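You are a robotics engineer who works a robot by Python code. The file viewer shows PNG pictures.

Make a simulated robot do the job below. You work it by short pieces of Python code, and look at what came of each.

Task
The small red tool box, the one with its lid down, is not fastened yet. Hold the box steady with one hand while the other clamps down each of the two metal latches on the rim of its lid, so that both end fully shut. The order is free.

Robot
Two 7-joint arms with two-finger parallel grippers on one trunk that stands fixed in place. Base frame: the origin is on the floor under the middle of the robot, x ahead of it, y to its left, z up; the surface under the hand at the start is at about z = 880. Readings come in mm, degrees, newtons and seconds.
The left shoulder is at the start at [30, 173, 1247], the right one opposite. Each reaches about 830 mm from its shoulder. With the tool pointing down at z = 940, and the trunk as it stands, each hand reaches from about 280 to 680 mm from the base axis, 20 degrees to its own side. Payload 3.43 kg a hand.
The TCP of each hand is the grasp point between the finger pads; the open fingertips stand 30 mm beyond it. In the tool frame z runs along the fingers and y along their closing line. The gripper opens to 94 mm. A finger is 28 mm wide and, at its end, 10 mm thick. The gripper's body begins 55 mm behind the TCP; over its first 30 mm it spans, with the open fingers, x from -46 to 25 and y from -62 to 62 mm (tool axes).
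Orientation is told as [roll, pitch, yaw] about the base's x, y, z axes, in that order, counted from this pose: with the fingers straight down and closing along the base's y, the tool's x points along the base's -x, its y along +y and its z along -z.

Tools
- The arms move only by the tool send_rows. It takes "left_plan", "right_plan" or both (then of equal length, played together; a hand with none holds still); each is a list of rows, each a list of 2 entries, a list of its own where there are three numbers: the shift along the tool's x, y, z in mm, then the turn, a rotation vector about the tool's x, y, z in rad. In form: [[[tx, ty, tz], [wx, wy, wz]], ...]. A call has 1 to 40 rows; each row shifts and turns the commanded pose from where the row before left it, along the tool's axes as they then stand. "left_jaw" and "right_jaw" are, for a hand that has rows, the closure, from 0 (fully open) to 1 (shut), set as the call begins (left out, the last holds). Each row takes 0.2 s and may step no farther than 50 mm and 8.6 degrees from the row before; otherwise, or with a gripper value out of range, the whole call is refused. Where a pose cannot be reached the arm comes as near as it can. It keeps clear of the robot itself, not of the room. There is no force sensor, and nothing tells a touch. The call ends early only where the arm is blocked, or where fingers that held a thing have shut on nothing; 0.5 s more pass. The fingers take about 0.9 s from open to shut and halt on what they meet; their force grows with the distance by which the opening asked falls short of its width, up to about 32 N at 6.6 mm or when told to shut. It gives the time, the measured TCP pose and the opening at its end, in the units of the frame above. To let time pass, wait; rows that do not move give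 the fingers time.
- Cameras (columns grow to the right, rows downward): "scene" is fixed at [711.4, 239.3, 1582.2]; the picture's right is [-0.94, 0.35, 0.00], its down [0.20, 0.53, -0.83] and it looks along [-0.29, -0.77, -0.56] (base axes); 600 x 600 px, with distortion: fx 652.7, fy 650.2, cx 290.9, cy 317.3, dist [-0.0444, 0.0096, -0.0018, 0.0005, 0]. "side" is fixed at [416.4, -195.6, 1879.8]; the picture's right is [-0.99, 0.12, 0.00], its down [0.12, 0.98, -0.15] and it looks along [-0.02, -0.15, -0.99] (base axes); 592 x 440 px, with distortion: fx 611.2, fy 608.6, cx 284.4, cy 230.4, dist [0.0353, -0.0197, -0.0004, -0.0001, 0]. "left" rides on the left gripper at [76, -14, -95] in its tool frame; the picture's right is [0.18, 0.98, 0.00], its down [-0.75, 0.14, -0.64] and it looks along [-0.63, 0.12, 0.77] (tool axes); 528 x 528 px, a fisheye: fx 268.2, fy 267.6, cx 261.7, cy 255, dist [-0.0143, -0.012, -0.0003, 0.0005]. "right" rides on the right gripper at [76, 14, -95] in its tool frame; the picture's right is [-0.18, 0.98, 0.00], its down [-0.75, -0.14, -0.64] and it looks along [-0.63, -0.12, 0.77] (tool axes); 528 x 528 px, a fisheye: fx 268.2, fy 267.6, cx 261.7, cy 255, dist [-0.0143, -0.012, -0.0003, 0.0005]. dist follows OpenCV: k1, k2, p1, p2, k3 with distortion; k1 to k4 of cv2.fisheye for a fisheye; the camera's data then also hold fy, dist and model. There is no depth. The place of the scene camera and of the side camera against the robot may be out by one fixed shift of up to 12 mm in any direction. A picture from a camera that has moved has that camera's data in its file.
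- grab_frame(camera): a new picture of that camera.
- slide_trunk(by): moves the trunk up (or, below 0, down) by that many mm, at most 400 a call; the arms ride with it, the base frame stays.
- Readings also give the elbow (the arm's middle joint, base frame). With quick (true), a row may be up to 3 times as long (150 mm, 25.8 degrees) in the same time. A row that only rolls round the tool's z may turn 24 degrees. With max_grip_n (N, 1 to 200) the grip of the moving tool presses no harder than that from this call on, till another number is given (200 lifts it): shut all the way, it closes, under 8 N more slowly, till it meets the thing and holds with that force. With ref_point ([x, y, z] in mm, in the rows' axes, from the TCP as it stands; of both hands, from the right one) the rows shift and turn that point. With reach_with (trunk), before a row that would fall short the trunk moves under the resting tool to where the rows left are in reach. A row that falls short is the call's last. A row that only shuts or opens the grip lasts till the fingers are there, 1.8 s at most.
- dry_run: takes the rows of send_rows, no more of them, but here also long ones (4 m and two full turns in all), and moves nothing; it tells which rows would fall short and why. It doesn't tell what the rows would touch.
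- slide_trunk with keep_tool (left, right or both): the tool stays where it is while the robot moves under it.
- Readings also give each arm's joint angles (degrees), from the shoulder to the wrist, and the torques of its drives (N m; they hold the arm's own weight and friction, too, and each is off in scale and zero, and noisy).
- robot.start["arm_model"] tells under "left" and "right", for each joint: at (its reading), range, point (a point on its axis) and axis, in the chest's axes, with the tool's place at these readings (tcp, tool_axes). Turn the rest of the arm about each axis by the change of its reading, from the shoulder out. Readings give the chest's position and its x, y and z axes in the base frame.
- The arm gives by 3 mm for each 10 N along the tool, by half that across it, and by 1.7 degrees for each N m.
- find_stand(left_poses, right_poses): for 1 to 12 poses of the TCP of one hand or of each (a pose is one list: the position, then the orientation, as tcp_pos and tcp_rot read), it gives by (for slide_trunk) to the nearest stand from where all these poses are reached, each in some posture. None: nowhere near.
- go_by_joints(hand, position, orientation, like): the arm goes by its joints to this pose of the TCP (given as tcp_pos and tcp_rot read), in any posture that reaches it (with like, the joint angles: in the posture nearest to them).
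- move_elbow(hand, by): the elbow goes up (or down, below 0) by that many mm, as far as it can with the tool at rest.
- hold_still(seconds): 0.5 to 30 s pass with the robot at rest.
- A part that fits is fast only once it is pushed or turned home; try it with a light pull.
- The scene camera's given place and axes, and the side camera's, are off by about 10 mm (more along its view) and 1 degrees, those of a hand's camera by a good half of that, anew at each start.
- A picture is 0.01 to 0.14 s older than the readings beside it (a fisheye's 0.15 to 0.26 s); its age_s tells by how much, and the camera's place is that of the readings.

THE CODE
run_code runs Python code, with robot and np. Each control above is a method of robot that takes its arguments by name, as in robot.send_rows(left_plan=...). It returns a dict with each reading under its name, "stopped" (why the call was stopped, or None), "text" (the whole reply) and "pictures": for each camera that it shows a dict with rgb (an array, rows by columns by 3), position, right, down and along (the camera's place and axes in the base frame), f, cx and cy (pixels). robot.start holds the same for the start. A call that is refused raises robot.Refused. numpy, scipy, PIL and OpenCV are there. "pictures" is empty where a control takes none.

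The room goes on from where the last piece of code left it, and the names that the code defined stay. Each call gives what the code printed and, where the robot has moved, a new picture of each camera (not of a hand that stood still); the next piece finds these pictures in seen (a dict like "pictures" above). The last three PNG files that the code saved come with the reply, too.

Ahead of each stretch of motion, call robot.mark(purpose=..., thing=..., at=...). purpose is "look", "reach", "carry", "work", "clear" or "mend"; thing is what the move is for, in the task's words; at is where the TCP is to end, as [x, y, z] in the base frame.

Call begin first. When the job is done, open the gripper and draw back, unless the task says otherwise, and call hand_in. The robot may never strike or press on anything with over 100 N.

Request:
begin()

```text
The code runs in /workdir/runs/start0.
clock: 0.0
left_tcp_pos: [429.0, -7.6, 1232.1]
left_tcp_rot: [-0.1, 0.1, 0.0]
left_gripper_width: 94.0
left_joint angles: [-31.2, 31.5, -0.8, 93.1, -18.3, 66.9, 39.4]
left_joint torques: [-5.97, -10.45, 2.65, -7.32, 0.11, 0.13, 0.08]
left_elbow: [201.3, 166.2, 1519.8]
right_tcp_pos: [321.4, -360.8, 1263.7]
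right_tcp_rot: [0.0, -0.1, -0.1]
right_gripper_width: 94.2
right_joint angles: [21.1, -4.0, 2.0, 110.5, -20.3, 68.0, -12.3]
right_joint torques: [-1.99, -7.26, 3.07, -3.49, 0.06, 0.13, 0.13]
right_elbow: [44.2, -287.8, 1550.4]
trunk travel left (down, up): [-363.0, 47.0]
chest position: [-0.8, -0.2, 1244.8]
chest axes: [[1.0, 0.0004, 0.0], [-0.0004, 1.0, 0.0], [0.0, 0.0, 1.0]]
at 0 s; pictures: scene, right, left, side
```

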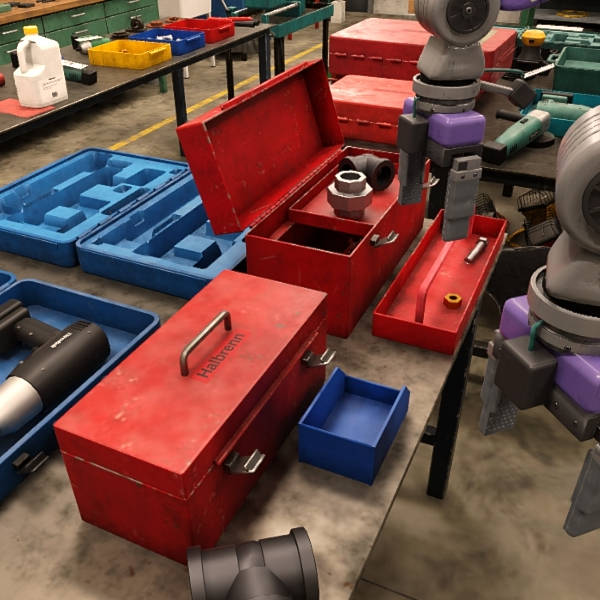

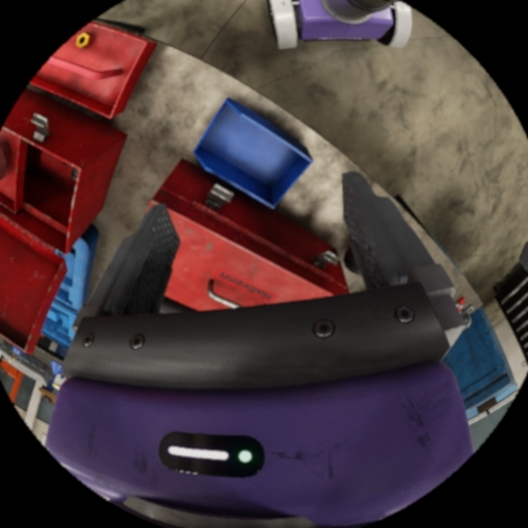

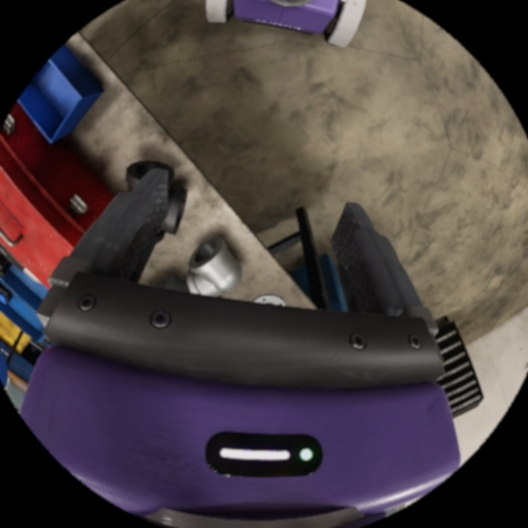

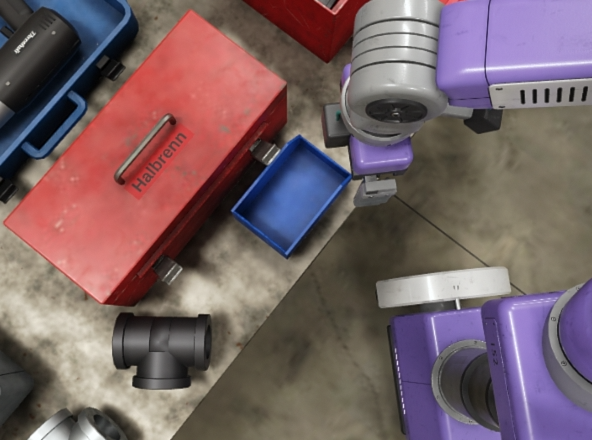

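```python
import numpy as np, cv2
from PIL import Image
S=robot.start
print(S.keys())
print(S['text'])
print(S['arm_model'])
P0=S['pictures']
for k,v in P0.items():
    print(k,{a:(b if a!='rgb' else b.shape) for a,b in v.items()})
def crop(pic,box,sc,name):
    im=Image.fromarray(pic['rgb'] if isinstance(pic,dict) else pic).crop(box)
    im=im.resize((int(im.width*sc),int(im.height*sc)),Image.LANCZOS); im.save(name)
crop(P0['scene'],(180,300,380,500),5,'a.png')
crop(P0['side'],(120,100,320,300),5,'b.png')
crop(P0['right'],(170,130,370,330),5,'c.png')
```

```text
dict_keys(['stopped', 'text', 'clock', 'left_tcp_pos', 'left_tcp_rot', 'left_gripper_width', 'left_joint angles', 'left_joint torques', 'left_elbow', 'right_tcp_pos', 'right_tcp_rot', 'right_gripper_width', 'right_joint angles', 'right_joint torques', 'right_elbow', 'trunk travel left (down, up)', 'chest position', 'chest axes', 'pictures', 'arm_model'])
clock: 0.0
left_tcp_pos: [429.0, -7.6, 1232.1]
left_tcp_rot: [-0.1, 0.1, 0.0]
left_gripper_width: 94.0
left_joint angles: [-31.2, 31.5, -0.8, 93.1, -18.3, 66.9, 39.4]
left_joint torques: [-5.97, -10.45, 2.65, -7.32, 0.11, 0.13, 0.08]
left_elbow: [201.3, 166.2, 1519.8]
right_tcp_pos: [321.4, -360.8, 1263.7]
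right_tcp_rot: [0.0, -0.1, -0.1]
right_gripper_width: 94.2
right_joint angles: [21.1, -4.0, 2.0, 110.5, -20.3, 68.0, -12.3]
right_joint torques: [-1.99, -7.26, 3.07, -3.49, 0.06, 0.13, 0.13]
right_elbow: [44.2, -287.8, 1550.4]
trunk travel left (down, up): [-363.0, 47.0]
chest position: [-0.8, -0.2, 1244.8]
chest axes: [[1.0, 0.0004, 0.0], [-0.0004, 1.0, 0.0], [0.0, 0.0, 1.0]]
{'left': {'at': [-31.16, 31.55, -0.83, 93.13, -18.28, 66.88, 39.37], 'range': [[-129.0, 129.0], [-84.0, 118.0], [-147.0, 147.0], [2.0, 147.0], [-164.0, 164.0], [-115.0, 115.0], [-172.0, 172.0]], 'point': [[30.0, 119.2, -148.5], [30.0, 173.4, 0.0], [73.3, 177.1, 86.4], [200.5, 165.0, 275.8], [285.5, 109.7, 269.4], [429.4, -8.3, 189.9], [429.4, -8.3, 119.9]], 'axis': [[0.0, 0.3429, 0.9394], [0.5175, 0.8038, -0.2934], [-0.4477, -0.0379, -0.8934], [0.5068, 0.8123, -0.2885], [-0.7112, 0.5831, 0.3927], [0.6341, 0.7733, 0.0], [-0.0001, 0.0, 1.0]], 'slides': [False, False, False, False, False, False, False], 'tcp': [429.4, -8.3, -15.1], 'tool_axes': [[-1.0, -0.0003, -0.0001], [-0.0003, 1.0, 0.0], [0.0001, 0.0, -1.0]]}, 'right': {'at': [21.09, -3.95, 2.03, 110.49, -20.3, 67.96, -12.3], 'range': [[-129.0, 129.0], [-84.0, 118.0], [-147.0, 147.0], [2.0, 147.0], [-164.0, 164.0], [-115.0, 115.0], [-172.0, 172.0]], 'point': [[30.0, -119.2, -148.5], [30.0, -173.4, 0.0], [23.8, -204.3, 91.5], [42.7, -287.9, 303.2], [138.6, -321.4, 298.3], [321.9, -361.3, 222.4], [321.9, -361.3, 152.4]], 'axis': [[0.0, 0.3429, -0.9394], [0.3598, 0.8764, 0.3199], [-0.0643, -0.3188, 0.9457], [0.3267, 0.8887, 0.3218], [0.9058, -0.1971, -0.3751], [0.2127, 0.9771, 0.0002], [0.0001, 0.0002, -1.0]], 'slides': [False, False, False, False, False, False, False], 'tcp': [321.9, -361.2, 17.4], 'tool_axes': [[-1.0, -0.0003, -0.0001], [-0.0003, 1.0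, 0.0002], [0.0001, 0.0002, -1.0]]}}
scene {'position': array([ 711.4,  239.3, 1582.2]), 'right': array([-0.9379,  0.3468,  0.    ]), 'down': array([ 0.1954,  0.5284, -0.8262]), 'along': array([-0.2866, -0.7749, -0.5634]), 'f': 652.7, 'cx': 290.9, 'cy': 317.3, 'fy': 650.2, 'dist': array([-0.0444,  0.0096, -0.0018,  0.0005,  0.    ]), 'model': 'radial', 'age_s': 0.109, 'rgb': (600, 600, 3)}
right {'position': array([ 246. , -345.5, 1360.3]), 'right': array([1.823e-01, 9.832e-01, 3.000e-04]), 'down': array([ 0.7533, -0.1399,  0.6426]), 'along': array([ 0.6318, -0.1169, -0.7663]), 'f': 268.2, 'cx': 261.7, 'cy': 255.0, 'fy': 267.6, 'dist': array([-0.0143, -0.012 , -0.0003,  0.0005]), 'model': 'fisheye', 'age_s': 0.159, 'rgb': (528, 528, 3)}
left {'position': array([ 354.7,  -22.7, 1326.2]), 'right': array([-1.833e-01,  9.831e-01,  9.000e-04]), 'down': array([0.7535, 0.14  , 0.6424]), 'along': array([ 0.6314,  0.1184, -0.7664]), 'f': 268.2, 'cx': 261.7, 'cy': 255.0, 'fy': 267.6, 'dist': array([-0.0143, -0.012 , -0.0003,  0.0005]), 'model': 'fisheye', 'age_s': 0.179, 'rgb': (528, 528, 3)}
side {'position': array([ 416.4, -195.6, 1879.8]), 'right': array([-0.9925,  0.1222,  0.    ]), 'down': array([ 0.1208,  0.9813, -0.1501]), 'along': array([-0.0183, -0.149 , -0.9887]), 'f': 611.2, 'cx': 284.4, 'cy': 230.4, 'fy': 608.6, 'dist': array([ 0.0353, -0.0197, -0.0004, -0.0001,  0.    ]), 'model': 'radial', 'age_s': 0.117, 'rgb': (440, 592, 3)}
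at 0 s; pictures: a.png, b.png, c.png
```

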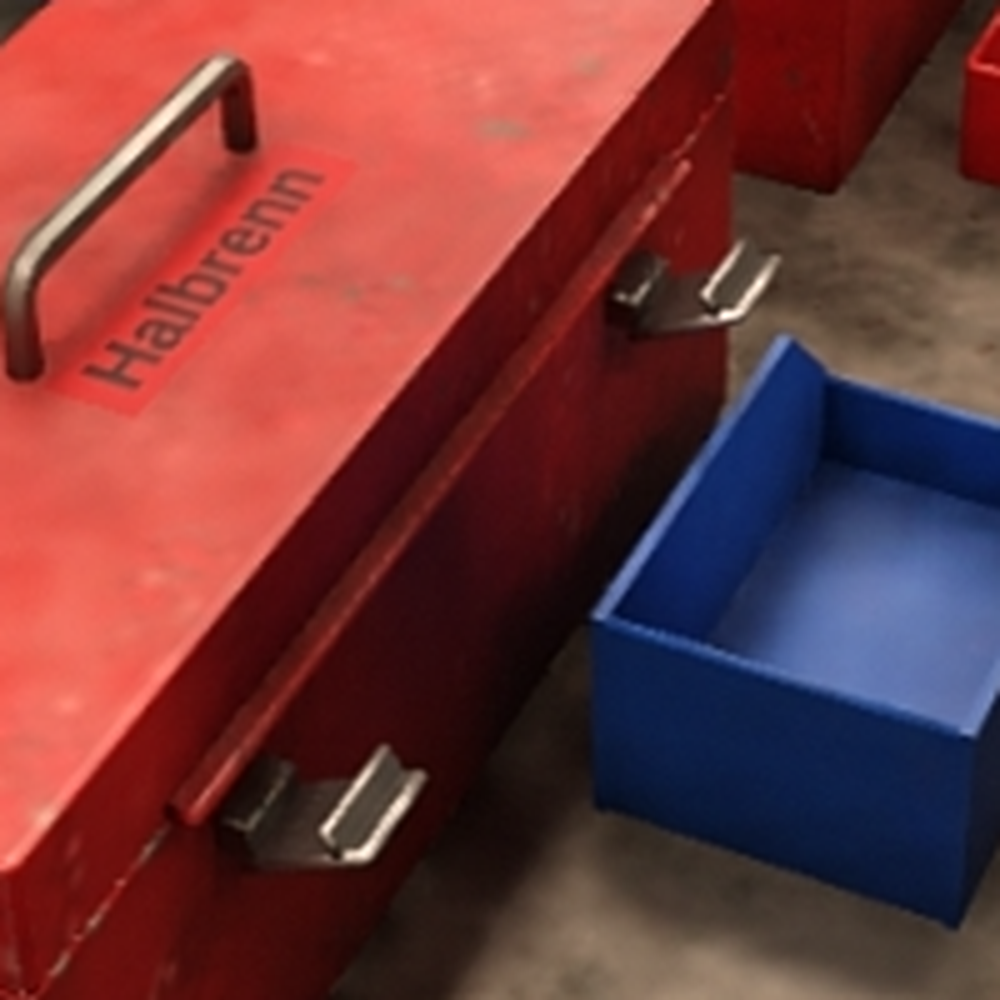

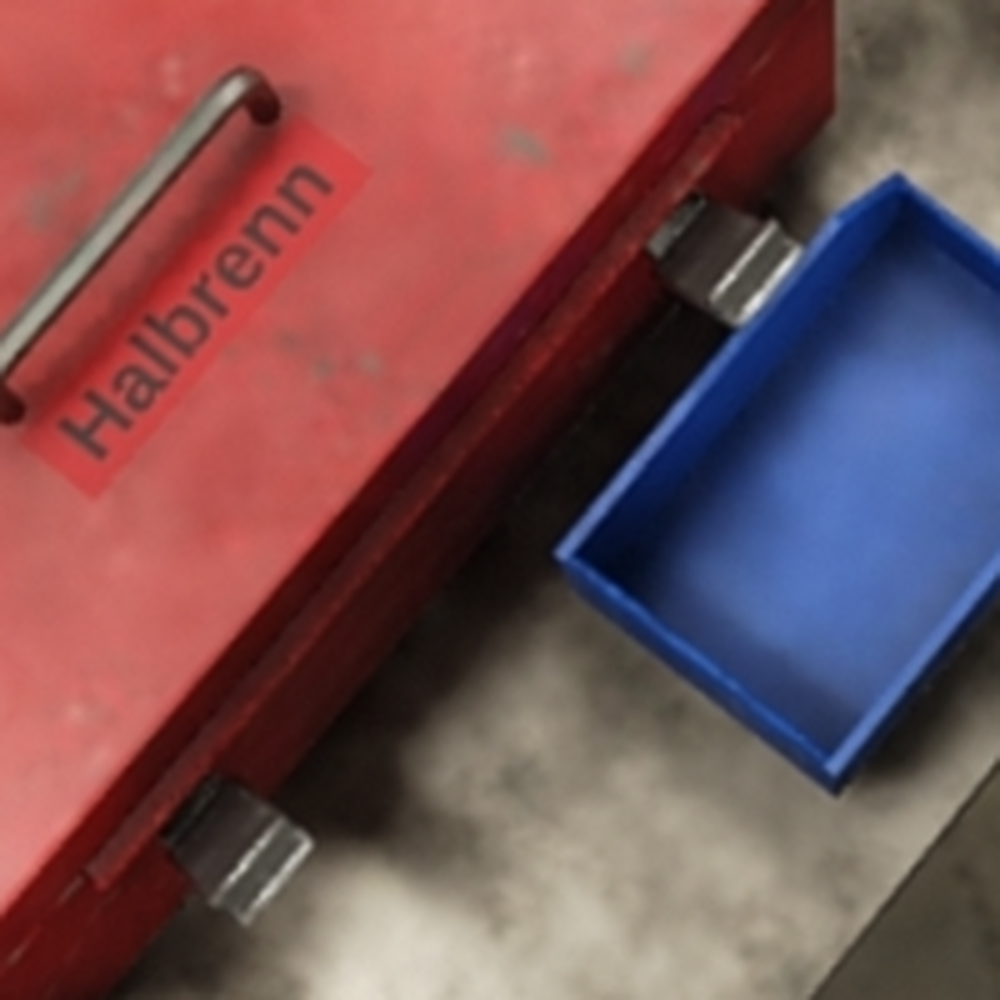

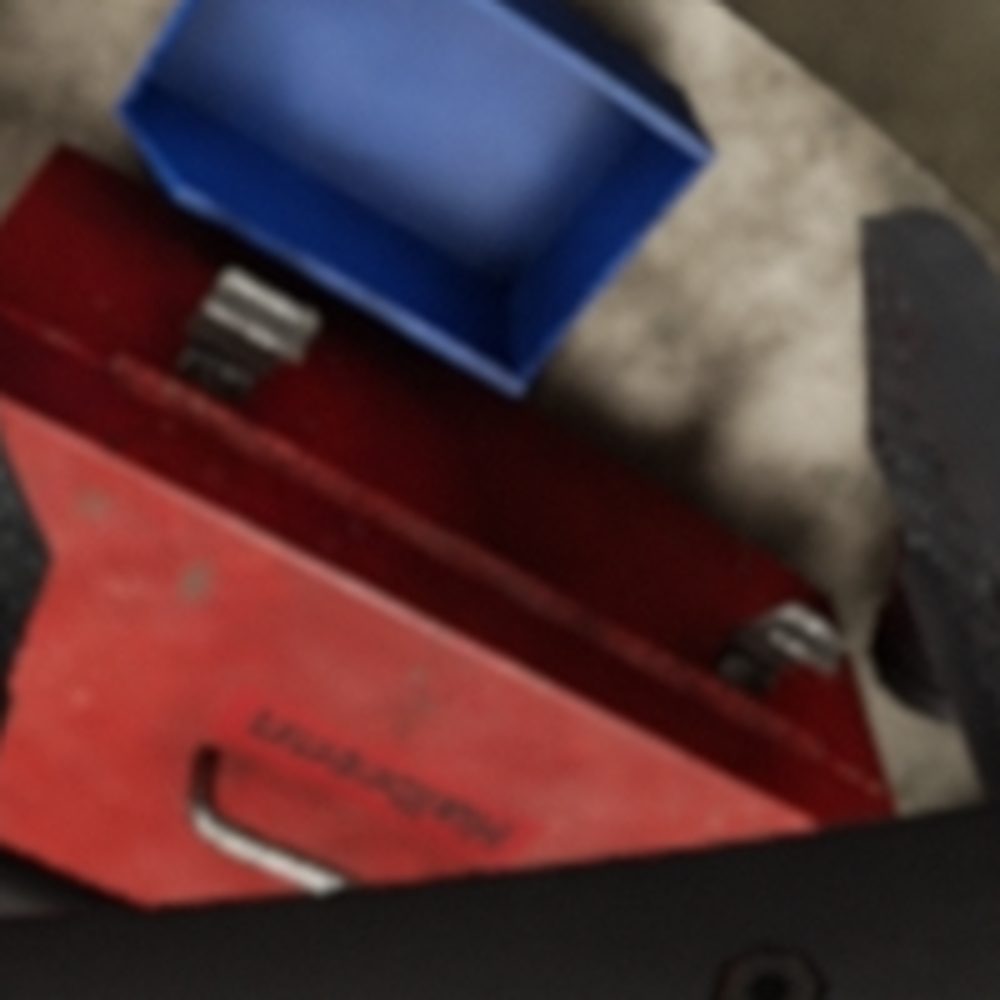

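```python
def cropg(pic,box,sc,name,step=10):
    from PIL import ImageDraw
    im=Image.fromarray(pic['rgb'] if isinstance(pic,dict) else pic).crop(box)
    im=im.resize((int(im.width*sc),int(im.height*sc)),Image.BICUBIC)
    d=ImageDraw.Draw(im)
    for x in range((box[0]//step+1)*step,box[2],step):
        X=(x-box[0]+.5)*sc; d.line([(X,0),(X,8)],fill=(0,255,0)); d.text((X+2,8),str(x),fill=(0,255,0))
    for y in range((box[1]//step+1)*step,box[3],step):
        Y=(y-box[1]+.5)*sc; d.line([(0,Y),(8,Y)],fill=(0,255,0)); d.text((10,Y-5),str(y),fill=(0,255,0))
    if name: im.save(name)
    return im
def avg(cam,n=8):
    fs=[robot.grab_frame(camera=cam)['pictures'][cam] for i in range(n)]
    p=dict(fs[-1]); p['rgb']=np.clip(np.mean([f['rgb'].astype(float) for f in fs],0)+.5,0,255).astype(np.uint8)
    print(cam,np.std([f['rgb'].astype(float) for f in fs],0).mean())
    return p
A0={c:avg(c,4) for c in ['scene','side','right','left']}
cropg(A0['scene'],(205,430,285,490),14,'a.png')
cropg(A0['scene'],(280,320,360,380),14,'b.png')
cropg(A0['scene'],(345,205,425,265),14,'c.png')
```

```text
scene 0.6056316585393485
side 0.6026866033709342
right 2.674224452090873
left 2.0965173287038468
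at 0 s; pictures: a.png, b.png, c.png
```

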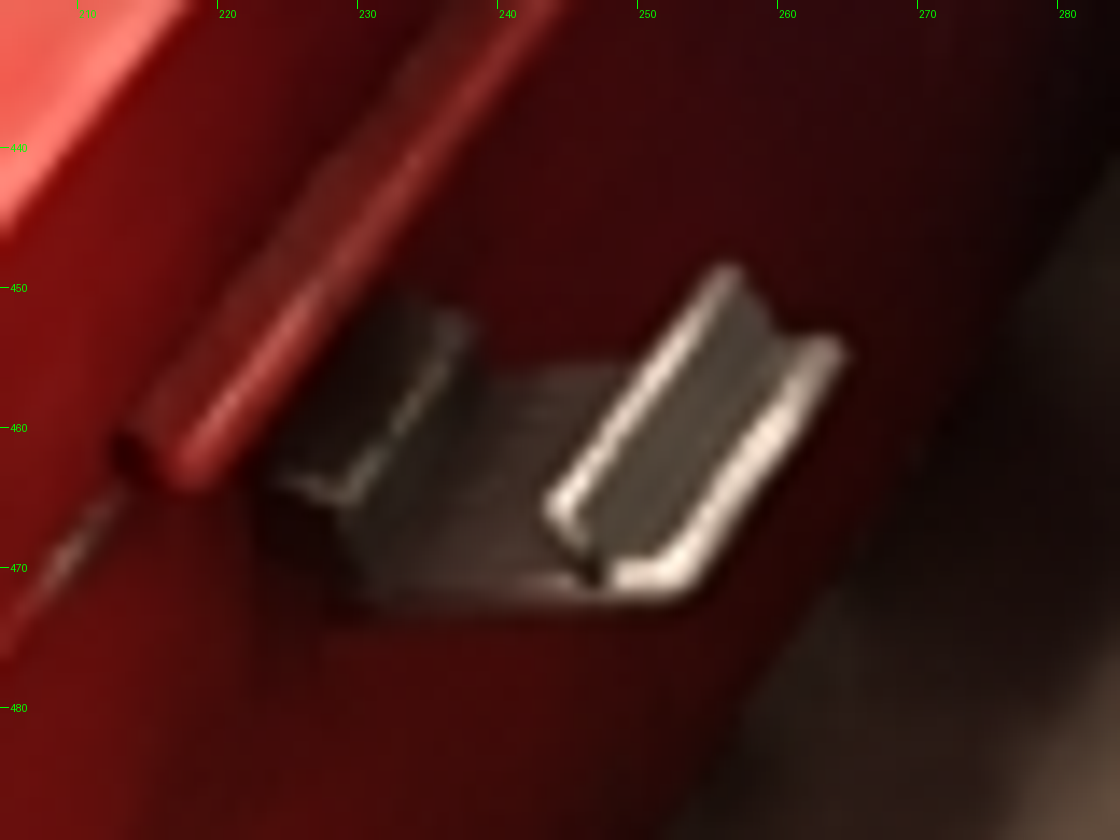

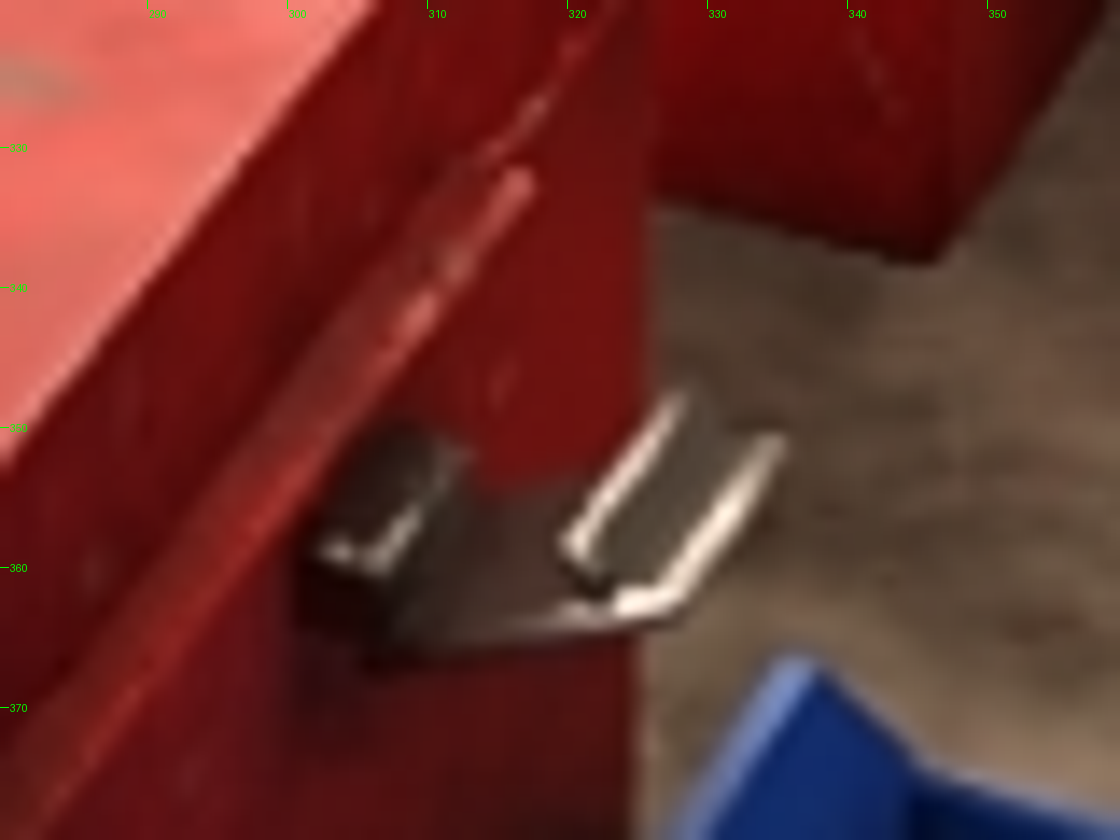

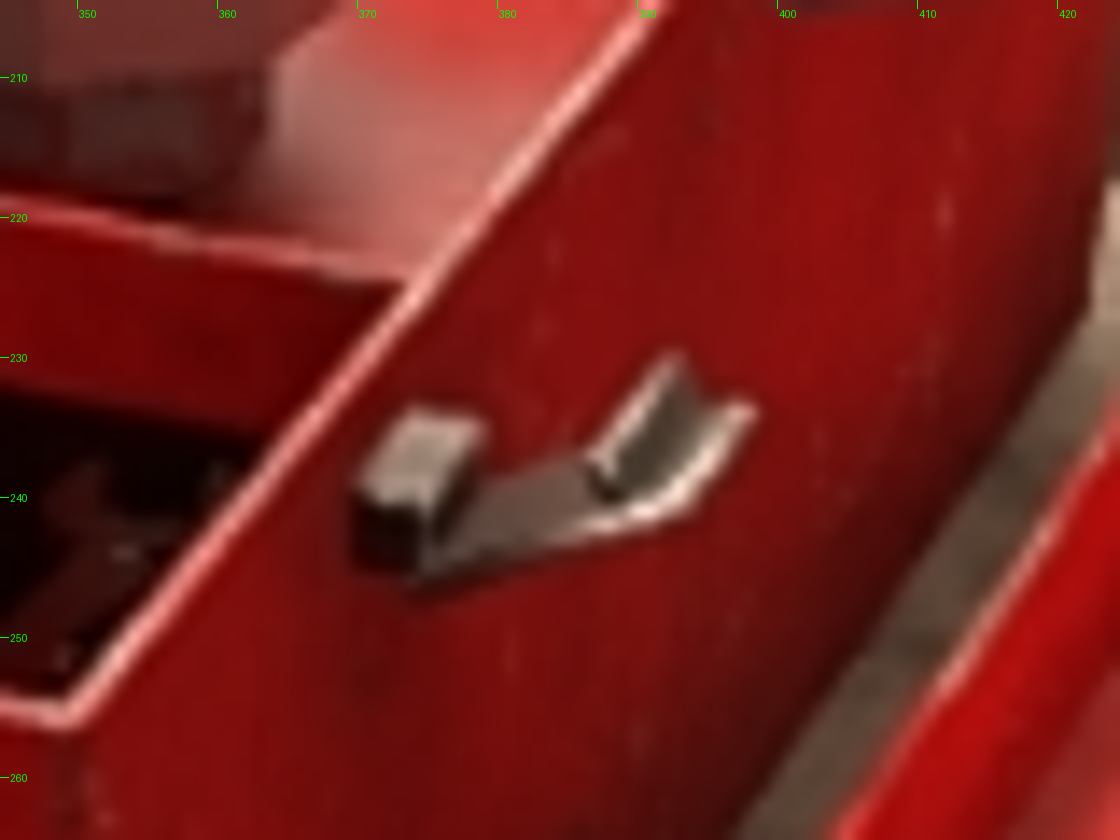

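```python
cropg(A0['scene'],(40,255,420,600),3,'a.png',20)
cropg(A0['side'],(0,0,370,400),3,'b.png',20)
cropg(A0['right'],(130,80,380,330),4,'c.png',20)
```

```text
at 0 s; pictures: a.png, b.png, c.png
```

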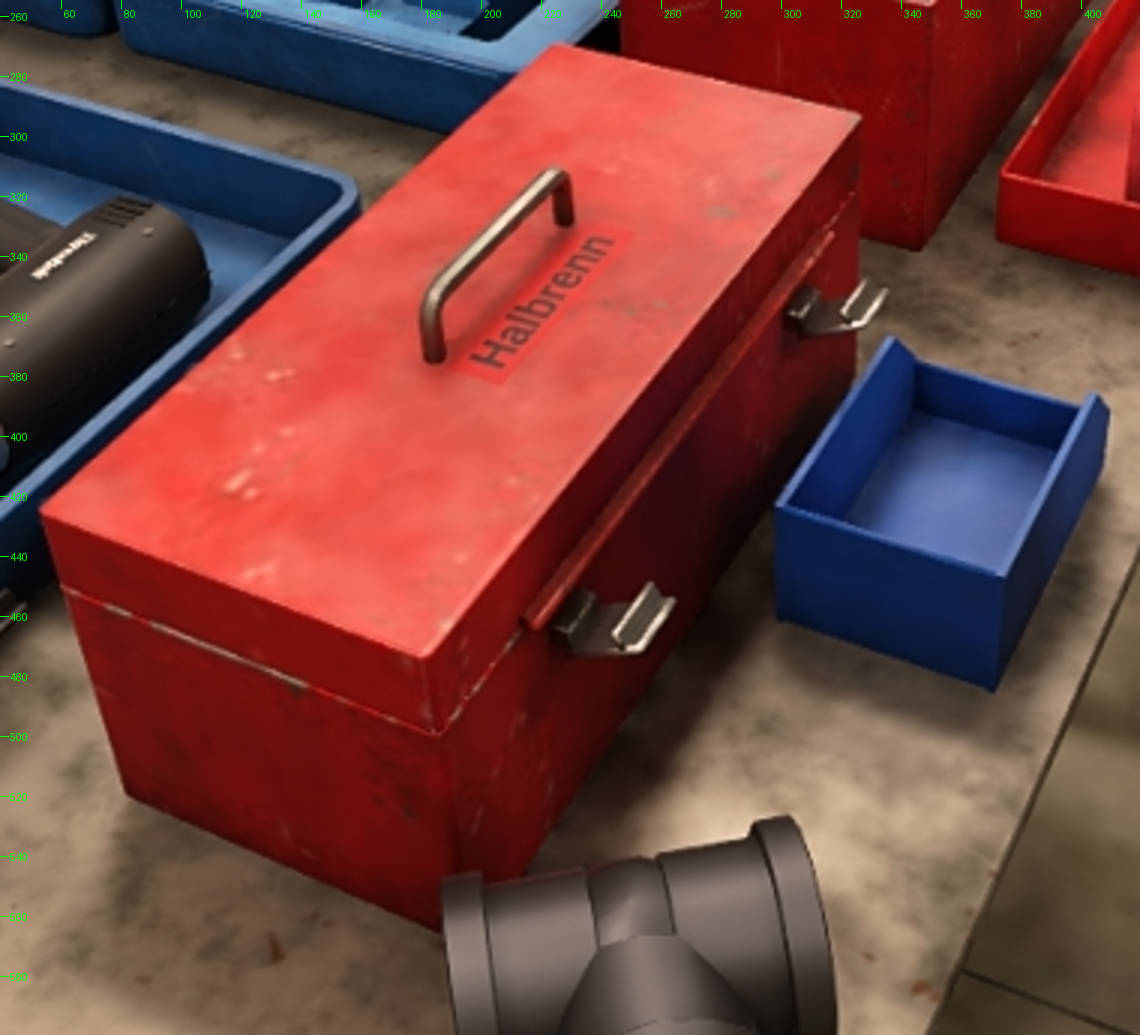

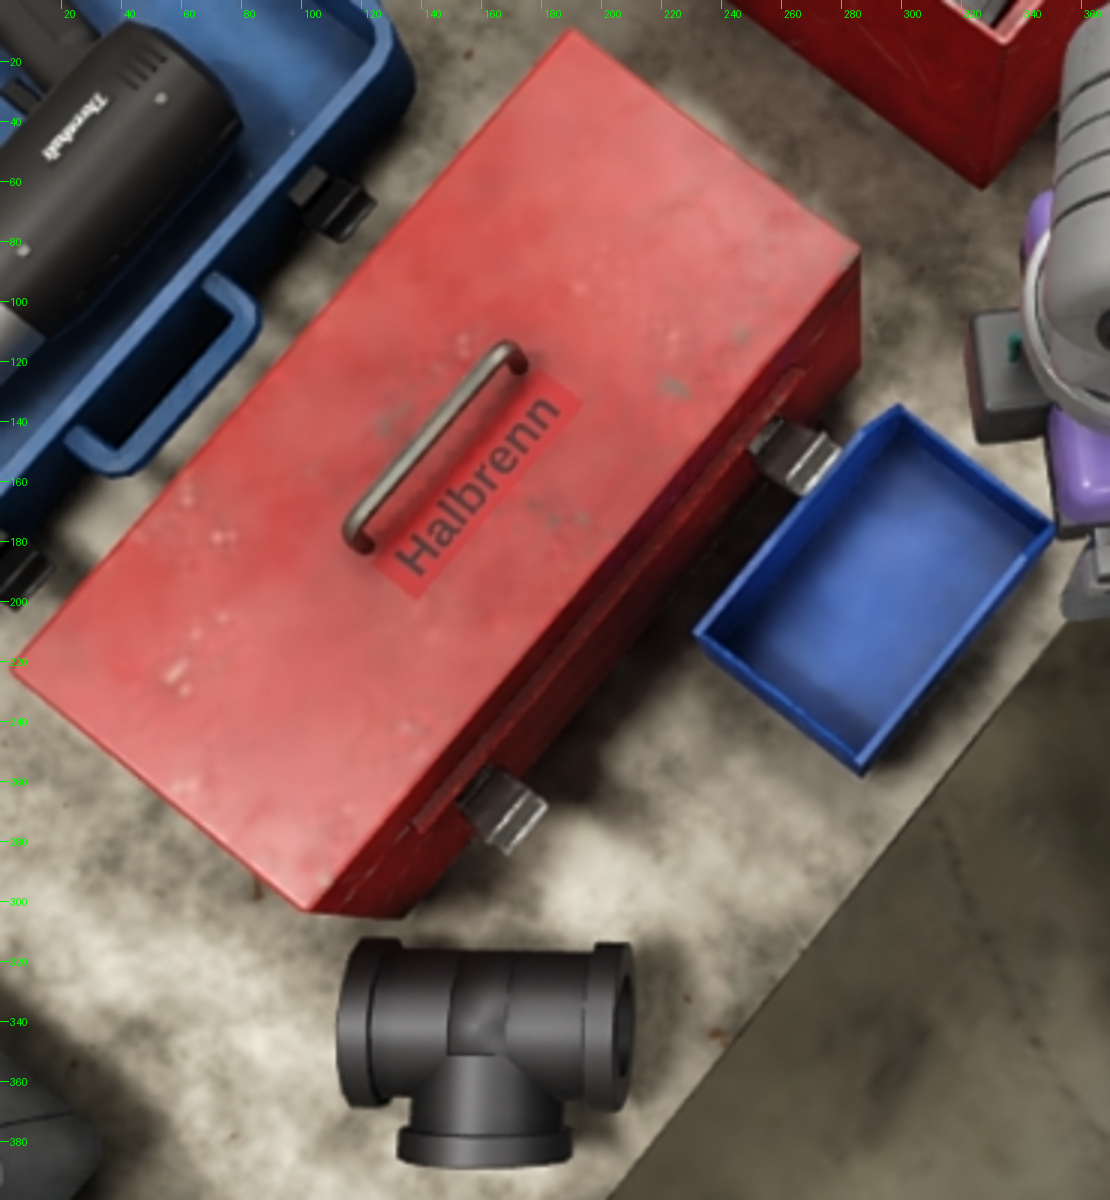

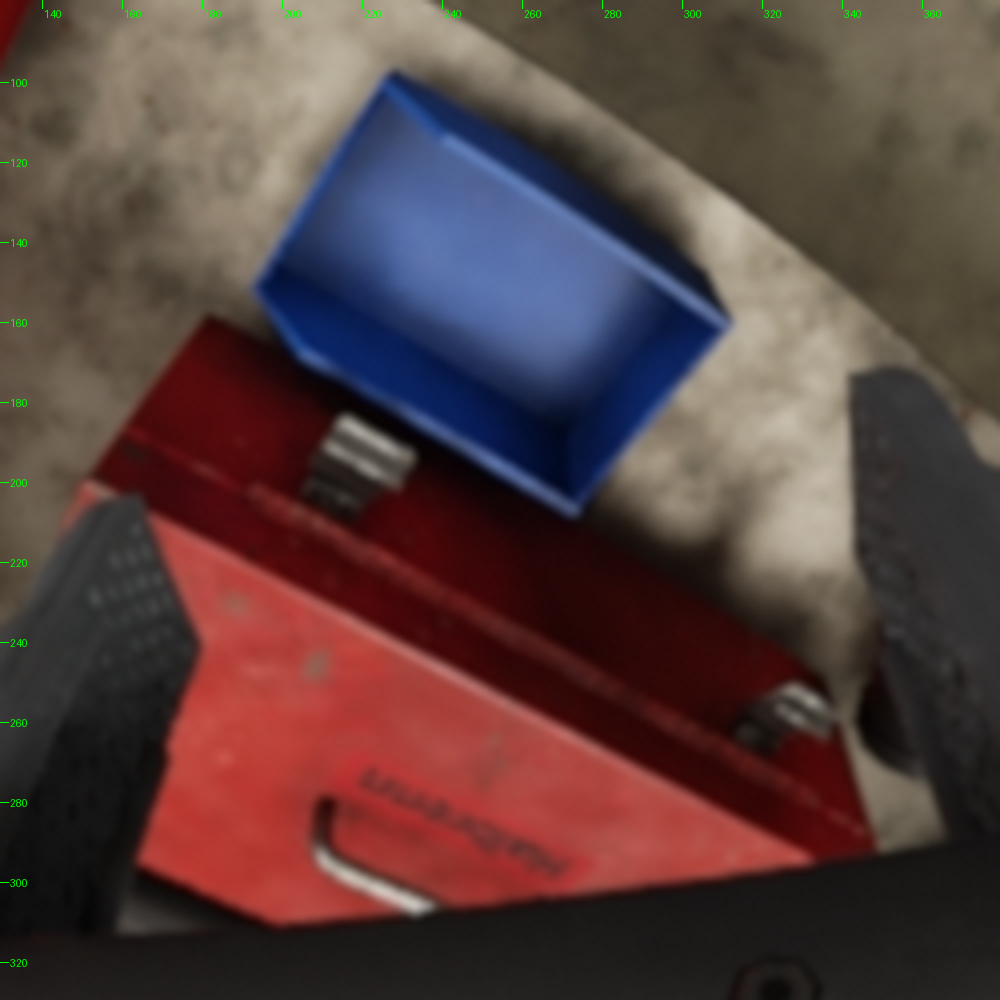

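```python
cropg(A0['side'],(125,235,205,305),14,'a.png')
cropg(A0['side'],(230,110,310,180),14,'b.png')
cropg(A0['left'],(0,30,240,300),4,'c.png',20)
```

```text
at 0 s; pictures: a.png, b.png, c.png
```

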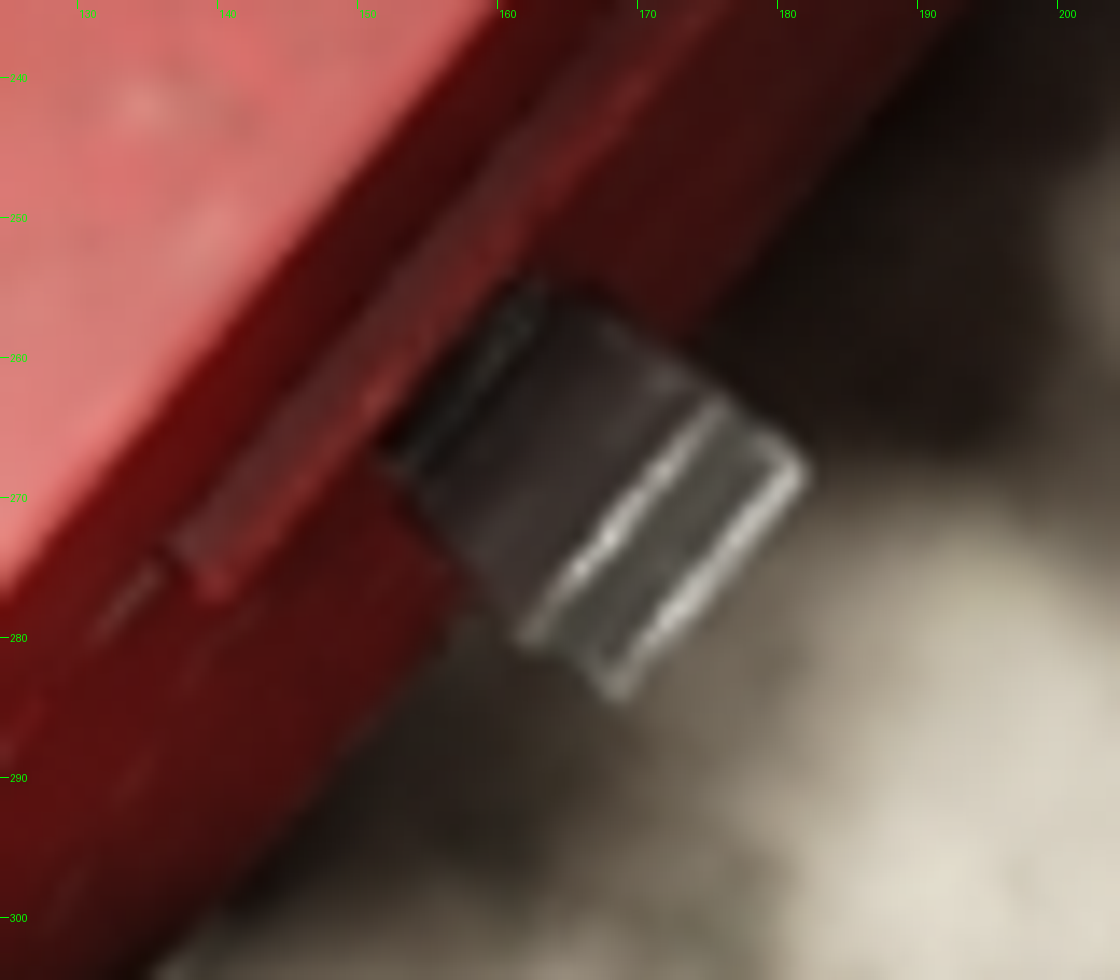

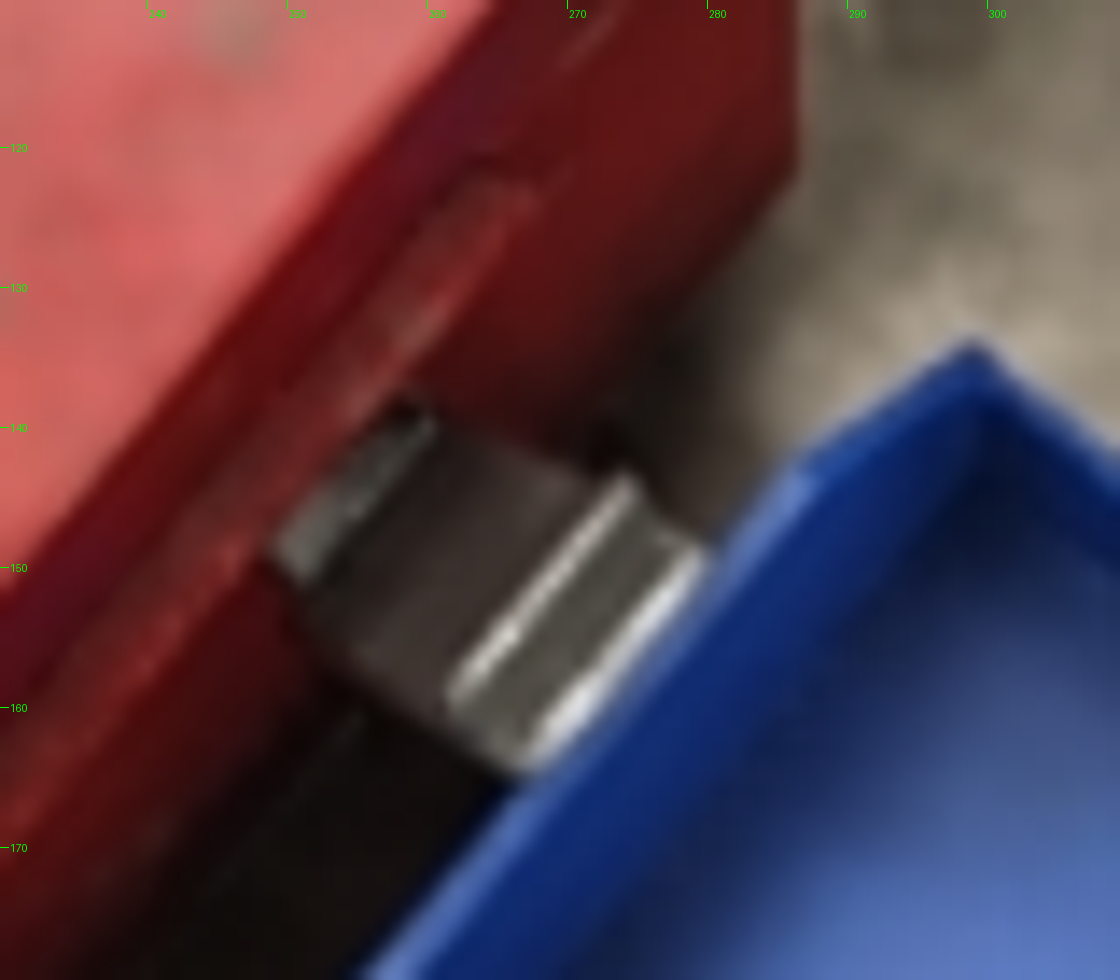

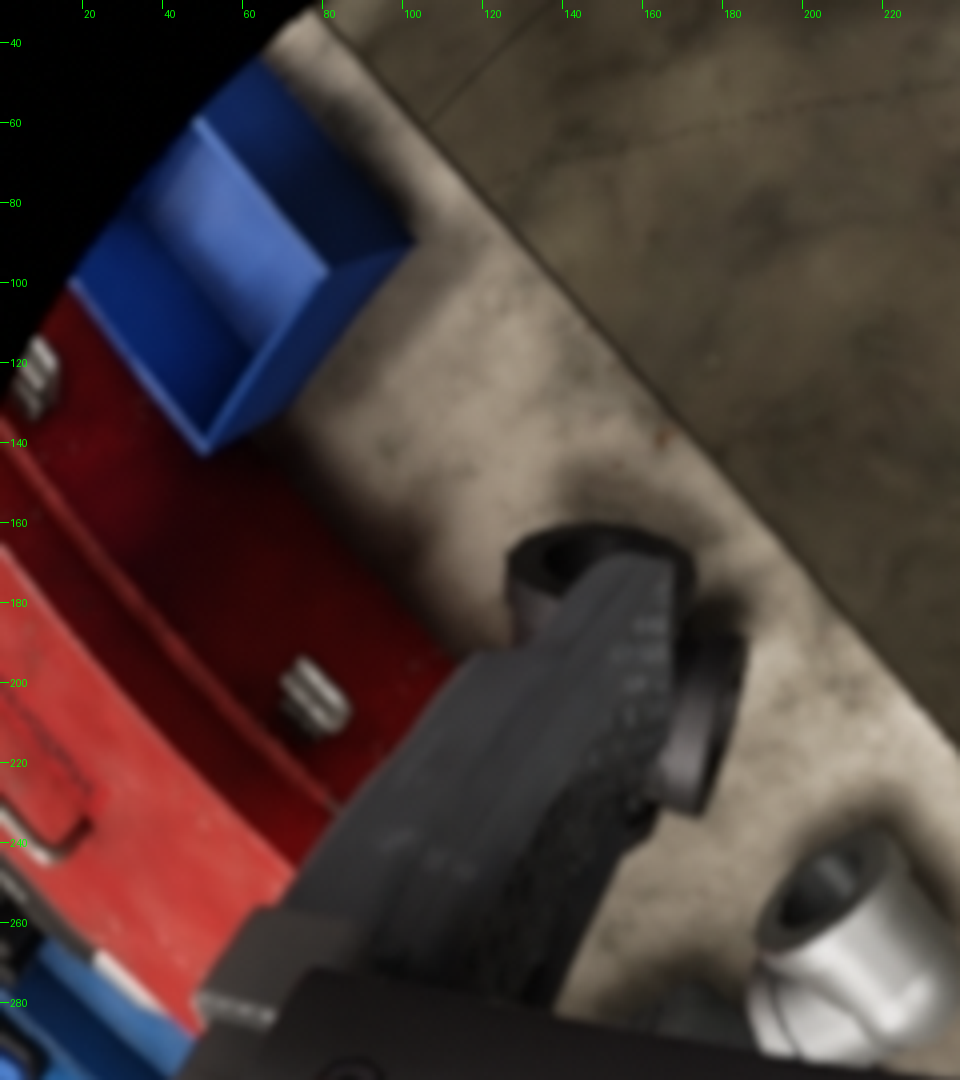

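```python
from scipy.spatial.transform import Rotation as Rot
from scipy.optimize import least_squares
np.set_printoptions(precision=1,suppress=True,linewidth=150)
def camR(p):
    R=np.array([p['right'],p['down'],p['along']],float).T
    u,s,vt=np.linalg.svd(R); return u@vt
def projc(p,Xc):
    Xc=np.atleast_2d(Xc); d=p['dist']
    if p['model']=='fisheye':
        r=np.hypot(Xc[:,0],Xc[:,1]); th=np.arctan2(r,Xc[:,2])
        td=th*(1+d[0]*th**2+d[1]*th**4+d[2]*th**6+d[3]*th**8)
        x=Xc[:,0]/np.maximum(r,1e-9)*td; y=Xc[:,1]/np.maximum(r,1e-9)*td
    else:
        a=Xc[:,0]/Xc[:,2]; b=Xc[:,1]/Xc[:,2]; r2=a*a+b*b
        k=1+d[0]*r2+d[1]*r2**2+d[4]*r2**3
        x=a*k+2*d[2]*a*b+d[3]*(r2+2*a*a); y=b*k+d[2]*(r2+2*b*b)+2*d[3]*a*b
    return np.c_[x*p['f']+p['cx'],y*p['fy']+p['cy']]
def pose(p,c=None):
    R=camR(p); t=np.array(p['position'],float)
    if c is not None:
        t=t+R@c[:3]; R=R@Rot.from_rotvec(np.radians(c[3:])).as_matrix()
    return R,t
def proj(p,X,c=None):
    R,t=pose(p,c); return projc(p,(np.atleast_2d(X)-t)@R)
obs=[]
def add(view,box,sc,d):
    for k,(X,Y) in d.items(): obs.append((view,k,np.array([box[0]+X/sc-.5,box[1]+Y/sc-.5])))
V={k:(k,A0[k]) for k in A0}
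add('scene',(40,255),3,dict(tfN=(428,658),tbN=(42,510),tbF=(553,43),tfF=(862,116),binBN=(777,504),binRN=(1005,577),binRN0=(995,691),binBF=(890,338),binRF=(1096,394),big=(920,249),hN=(434,358),hF=(564,222),s1=(720,211),lab1=(498,385),lab2=(634,234),r1=(921,989),r2=(275,945)))
add('side',(0,0),3,dict(tfN=(305,911),tbN=(9,668),tbF=(570,28),tfF=(860,247),bfF=(860,370),binBN=(694,632),binRN=(862,767),binBF=(862,430),binL=(898,403),big=(984,189),hN=(366,545),hF=(519,365),s1=(675,386),s2=(741,335),lab1=(416,600),lab2=(583,402),r1=(716,1036),r2=(257,888)))
add('right',(130,80),4,dict(tfF=(86,482),bfF=(209,314),binBN=(577,518),binRN=(733,323),binBF=(303,356),binRF=(444,138),binL=(254,288),s1=(317,664),s2=(236,603),hF=(326,805)))
add('left',(0,30),4,dict(binBN=(204,456),binRN=(329,271),binRN0=(416,241),binBF=(72,281),binRF=(198,120),r1=(662,437),hN=(87,824)))
add('scene',(205,430),14,dict(aTN=(685,590),aTF=(843,348),aHN=(555,510),aHF=(730,268),rimN=(190,478)))
add('side',(125,235),14,dict(aTN=(615,697),aTF=(808,470),aHN=(525,640),aHF=(720,400),rimN=(215,590)))
add('left',(0,30),4,dict(aTF=(302,657),aTN=(350,708),bTF=(37,337),bTN=(58,368)))
add('right',(130,80),4,dict(aTF=(795,683),aTN=(835,715),bTF=(343,414),bTN=(416,455)))
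add('scene',(280,320),14,dict(bTN=(672,607),bTF=(783,437),bHN=(570,545),bHF=(682,392),rimF=(528,175)))
add('side',(230,110),14,dict(bTN=(525,770),bTF=(708,555),bHN=(452,700),bHF=(630,478),rimF=(525,190)))
cams=['scene','side','right','left']
sig={'scene':np.array([7,7,10,.7,.7,.7]),'side':np.array([7,7,10,.7,.7,.7]),'right':np.array([3.5,3.5,5,.4,.4,.4]),'left':np.array([3.5,3.5,5,.4,.4,.4])}
def ba():
    names=sorted({o[1] for o in obs})
    def un(x): return {c:x[6*i:6*i+6] for i,c in enumerate(cams)},{n:x[24+3*i:27+3*i] for i,n in enumerate(names)}
    def res(x):
        C,P=un(x); r=[C[c]/sig[c] for c in cams]
        for v,n,uv in obs: r.append((proj(V[v][1],P[n],C[V[v][0]])[0]-uv)/.6)
        zs=np.array([P[n][2] for n in ['tfN','tbN','tbF','tfF','s1','s2','lab1','lab2']]); r.append((zs-zs.mean())/1)
        zs=np.array([P[n][2] for n in ['bfF','binRN0','big','r1','r2']]); r.append((zs-zs.mean())/1)
        return np.concatenate(r)
    x0=np.r_[np.zeros(24),np.tile([550,-350,980],len(names))]
    s=least_squares(res,x0); print('cost',s.cost,len(s.fun)-len(x0))
    return un(s.x)
C,P=ba()
for c in C: print(c,np.round(C[c],2).tolist())
for n in P: print(n,P[n])
```

```text
cost 83.45140420465087 83
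scene [6.79, 6.3, 9.06, -0.11, -0.75, 0.35]
side [-0.04, 2.74, 10.35, 0.13, -0.13, -0.29]
right [-4.98, -0.42, 2.46, 0.21, -0.31, 0.18]
left [3.5, 4.94, -3.48, 0.7, -0.1, 0.1]
aHF [ 560.8 -298.5 1002.6]
aHN [ 582.7 -276.5 1003.1]
aTF [ 553.  -291.1  997.3]
aTN [ 574.6 -270.5  996.9]
bHF [ 401.6 -458.5  999. ]
bHN [ 423.  -436.3 1000.9]
bTF [ 394.4 -449.7  996.5]
bTN [ 415.5 -427.8  997.5]
bfF [ 375.4 -532.4  870.7]
big [ 292.1 -630.5  870.8]
binBF [ 381.7 -472.3  947.6]
binBN [ 479.1 -375.4  950.7]
binL [ 358.7 -496.4  909.5]
binRF [ 308.1 -394.2  945.7]
binRN [ 401.3 -297.8  948.6]
binRN0 [ 398.8 -302.   870.1]
hF [ 540.5 -493.5 1045.4]
hN [ 618.2 -415.6 1046.2]
lab1 [ 597.4 -387.5 1045.5]
lab2 [ 512.6 -472.3 1045.1]
r1 [ 494.4 -171.   870.7]
r2 [ 733.4 -279.7  871.2]
rimF [ 408.4 -487.1 1009.6]
rimN [ 611.5 -284.4 1009.8]
s1 [ 469.4 -475.  1045.2]
s2 [ 436.1 -495.8 1045.2]
tbF [ 501.  -658.3 1044.6]
tbN [ 782.3 -377.1 1045.1]
tfF [ 375.3 -532.2 1044.7]
tfN [ 657.1 -251.1 1045. ]
at 0 s; pictures: none, as the robot has not moved
```

```python
U=(P['tfN']-P['tfF'])+(P['tbN']-P['tbF']); U[2]=0; U/=np.linalg.norm(U)
Z=np.array([0,0,1.]); N=np.cross(Z,U)
O=(P['tfN']+P['tfF'])/2; O[2]=0
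B=np.array([U,N,Z]).T
def tob(X): return (np.asarray(X)-O)@B
def frb(x): return np.asarray(x,float)@B.T+O
print(np.degrees(np.arctan2(U[1],U[0])),O)
for n in P: print(n,tob(P[n]))
def ray(p,uv,c=None):
    R,t=pose(p,c)
    s=least_squares(lambda a: projc(p,[a[0],a[1],1])[0]-uv,[0,0]).x
    d=R@np.r_[s,1]; return t,d/np.linalg.norm(d)
def onplane(p,uv,c,ax,val):
    t,d=ray(p,np.array(uv,float),c); t=tob(t); d=d@B
    return t+d*(val-t[ax])/d[ax]
def px(box,sc,X,Y): return np.array([box[0]+X/sc-.5,box[1]+Y/sc-.5])
ua=tob(P['aTN'])[0]; ub=tob(P['bTN'])[0]
for nm,xy in dict(tip=(685,590),hook=(555,510),hookbase=(595,585),root=(340,612)).items(): print(nm,onplane(A0['scene'],px((205,430),14,*xy),C['scene'],0,ua))
for nm,xy in dict(blk=(345,500),blk0=(272,478),blkF=(470,325)).items(): print(nm,onplane(A0['scene'],px((205,430),14,*xy),C['scene'],0,ua-4-(22 if nm=='blkF' else 0)))
for nm,xy in dict(tip=(672,607),hook=(570,545),hookbase=(605,600),root=(370,665)).items(): print(nm,onplane(A0['scene'],px((280,320),14,*xy),C['scene'],0,ub))
print('shoulders',tob([30,173,1247]),tob([30,-173,1247]))
print('tcps',tob(S['left_tcp_pos']),tob(S['right_tcp_pos']))
for xy in [(340,945),(635,945),(625,1110),(400,1165),(570,1165)]: print('tee',onplane(A0['side'],px((0,0),3,*xy),C['side'],2,915))
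for xy in [(610,1198),(1065,625)]: print('table edge',onplane(A0['side'],px((0,0),3,*xy),C['side'],2,871))
cropg(A0['scene'],(380,0,600,260),4,'a.png',20)
cropg(A0['scene'],(440,100,600,560),2.5,'b.png',20)
cropg(A0['side'],(300,0,592,230),4,'c.png',20)
```

```text
44.96490306416605 [ 516.2 -391.7    0. ]
aHF [  97.4   34.4 1002.6]
aHN [ 128.4   34.5 1003.1]
aTF [ 97.1  45.1 997.3]
aTN [126.9  44.4 996.9]
bHF [-128.4   33.7  999. ]
bHN [ -97.5   34.3 1000.9]
bTF [-127.2   45.1  996.5]
bTN [-96.8  45.7 997.5]
bfF [-199.1   -0.   870.7]
big [-327.4  -10.6  870.8]
binBF [-152.1   38.   947.6]
binBN [-14.8  37.7 950.7]
binL [-185.5   37.2  909.5]
binRF [-149.   145.3  945.7]
binRN [-15.  147.7 948.6]
binRN0 [-19.7 146.4 870.1]
hF [ -54.8  -89.2 1045.4]
hN [  55.2  -89.  1046.2]
lab1 [  60.4  -54.4 1045.5]
lab2 [ -59.5  -54.5 1045.1]
r1 [140.5 171.6 870.7]
r2 [232.8 -74.3 871.2]
rimF [-143.8    8.7 1009.6]
rimN [ 143.2    8.6 1009.8]
s1 [ -92.   -25.8 1045.2]
s2 [-130.3  -17.1 1045.2]
tbF [-199.2 -177.9 1044.6]
tbN [ 198.6 -177.7 1045.1]
tfF [-199.     0.1 1044.7]
tfN [ 199.    -0.1 1045. ]
tip [126.9  45.4 997. ]
hook [ 126.9   33.4 1001.2]
hookbase [126.9  36.7 993.6]
root [126.9  11.1 978.5]
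blk [122.9  10.  988. ]
blk0 [122.9   2.8 987.4]
blkF [100.9  10.1 988.4]
tip [-96.8  45.6 997.1]
hook [ -96.8   34.3 1001.5]
hookbase [-96.8  38.3 995.7]
root [-96.8  12.2 978.6]
shoulders [  55.   743.1 1247. ] [-189.5  498.3 1247. ]
tcps [ 209.7  333.4 1232.1] [-116.1  159.5 1263.7]
tee [221.7  -8.2 915. ]
tee [128.  110.7 915. ]
tee [195.4 159.6 915. ]
tee [286.5  87.8 915. ]
tee [233.6 155.1 915. ]
table edge [241.1 180.  871. ]
table edge [-153.1  181.1  871. ]
at 0 s; pictures: a.png, b.png, c.png
```

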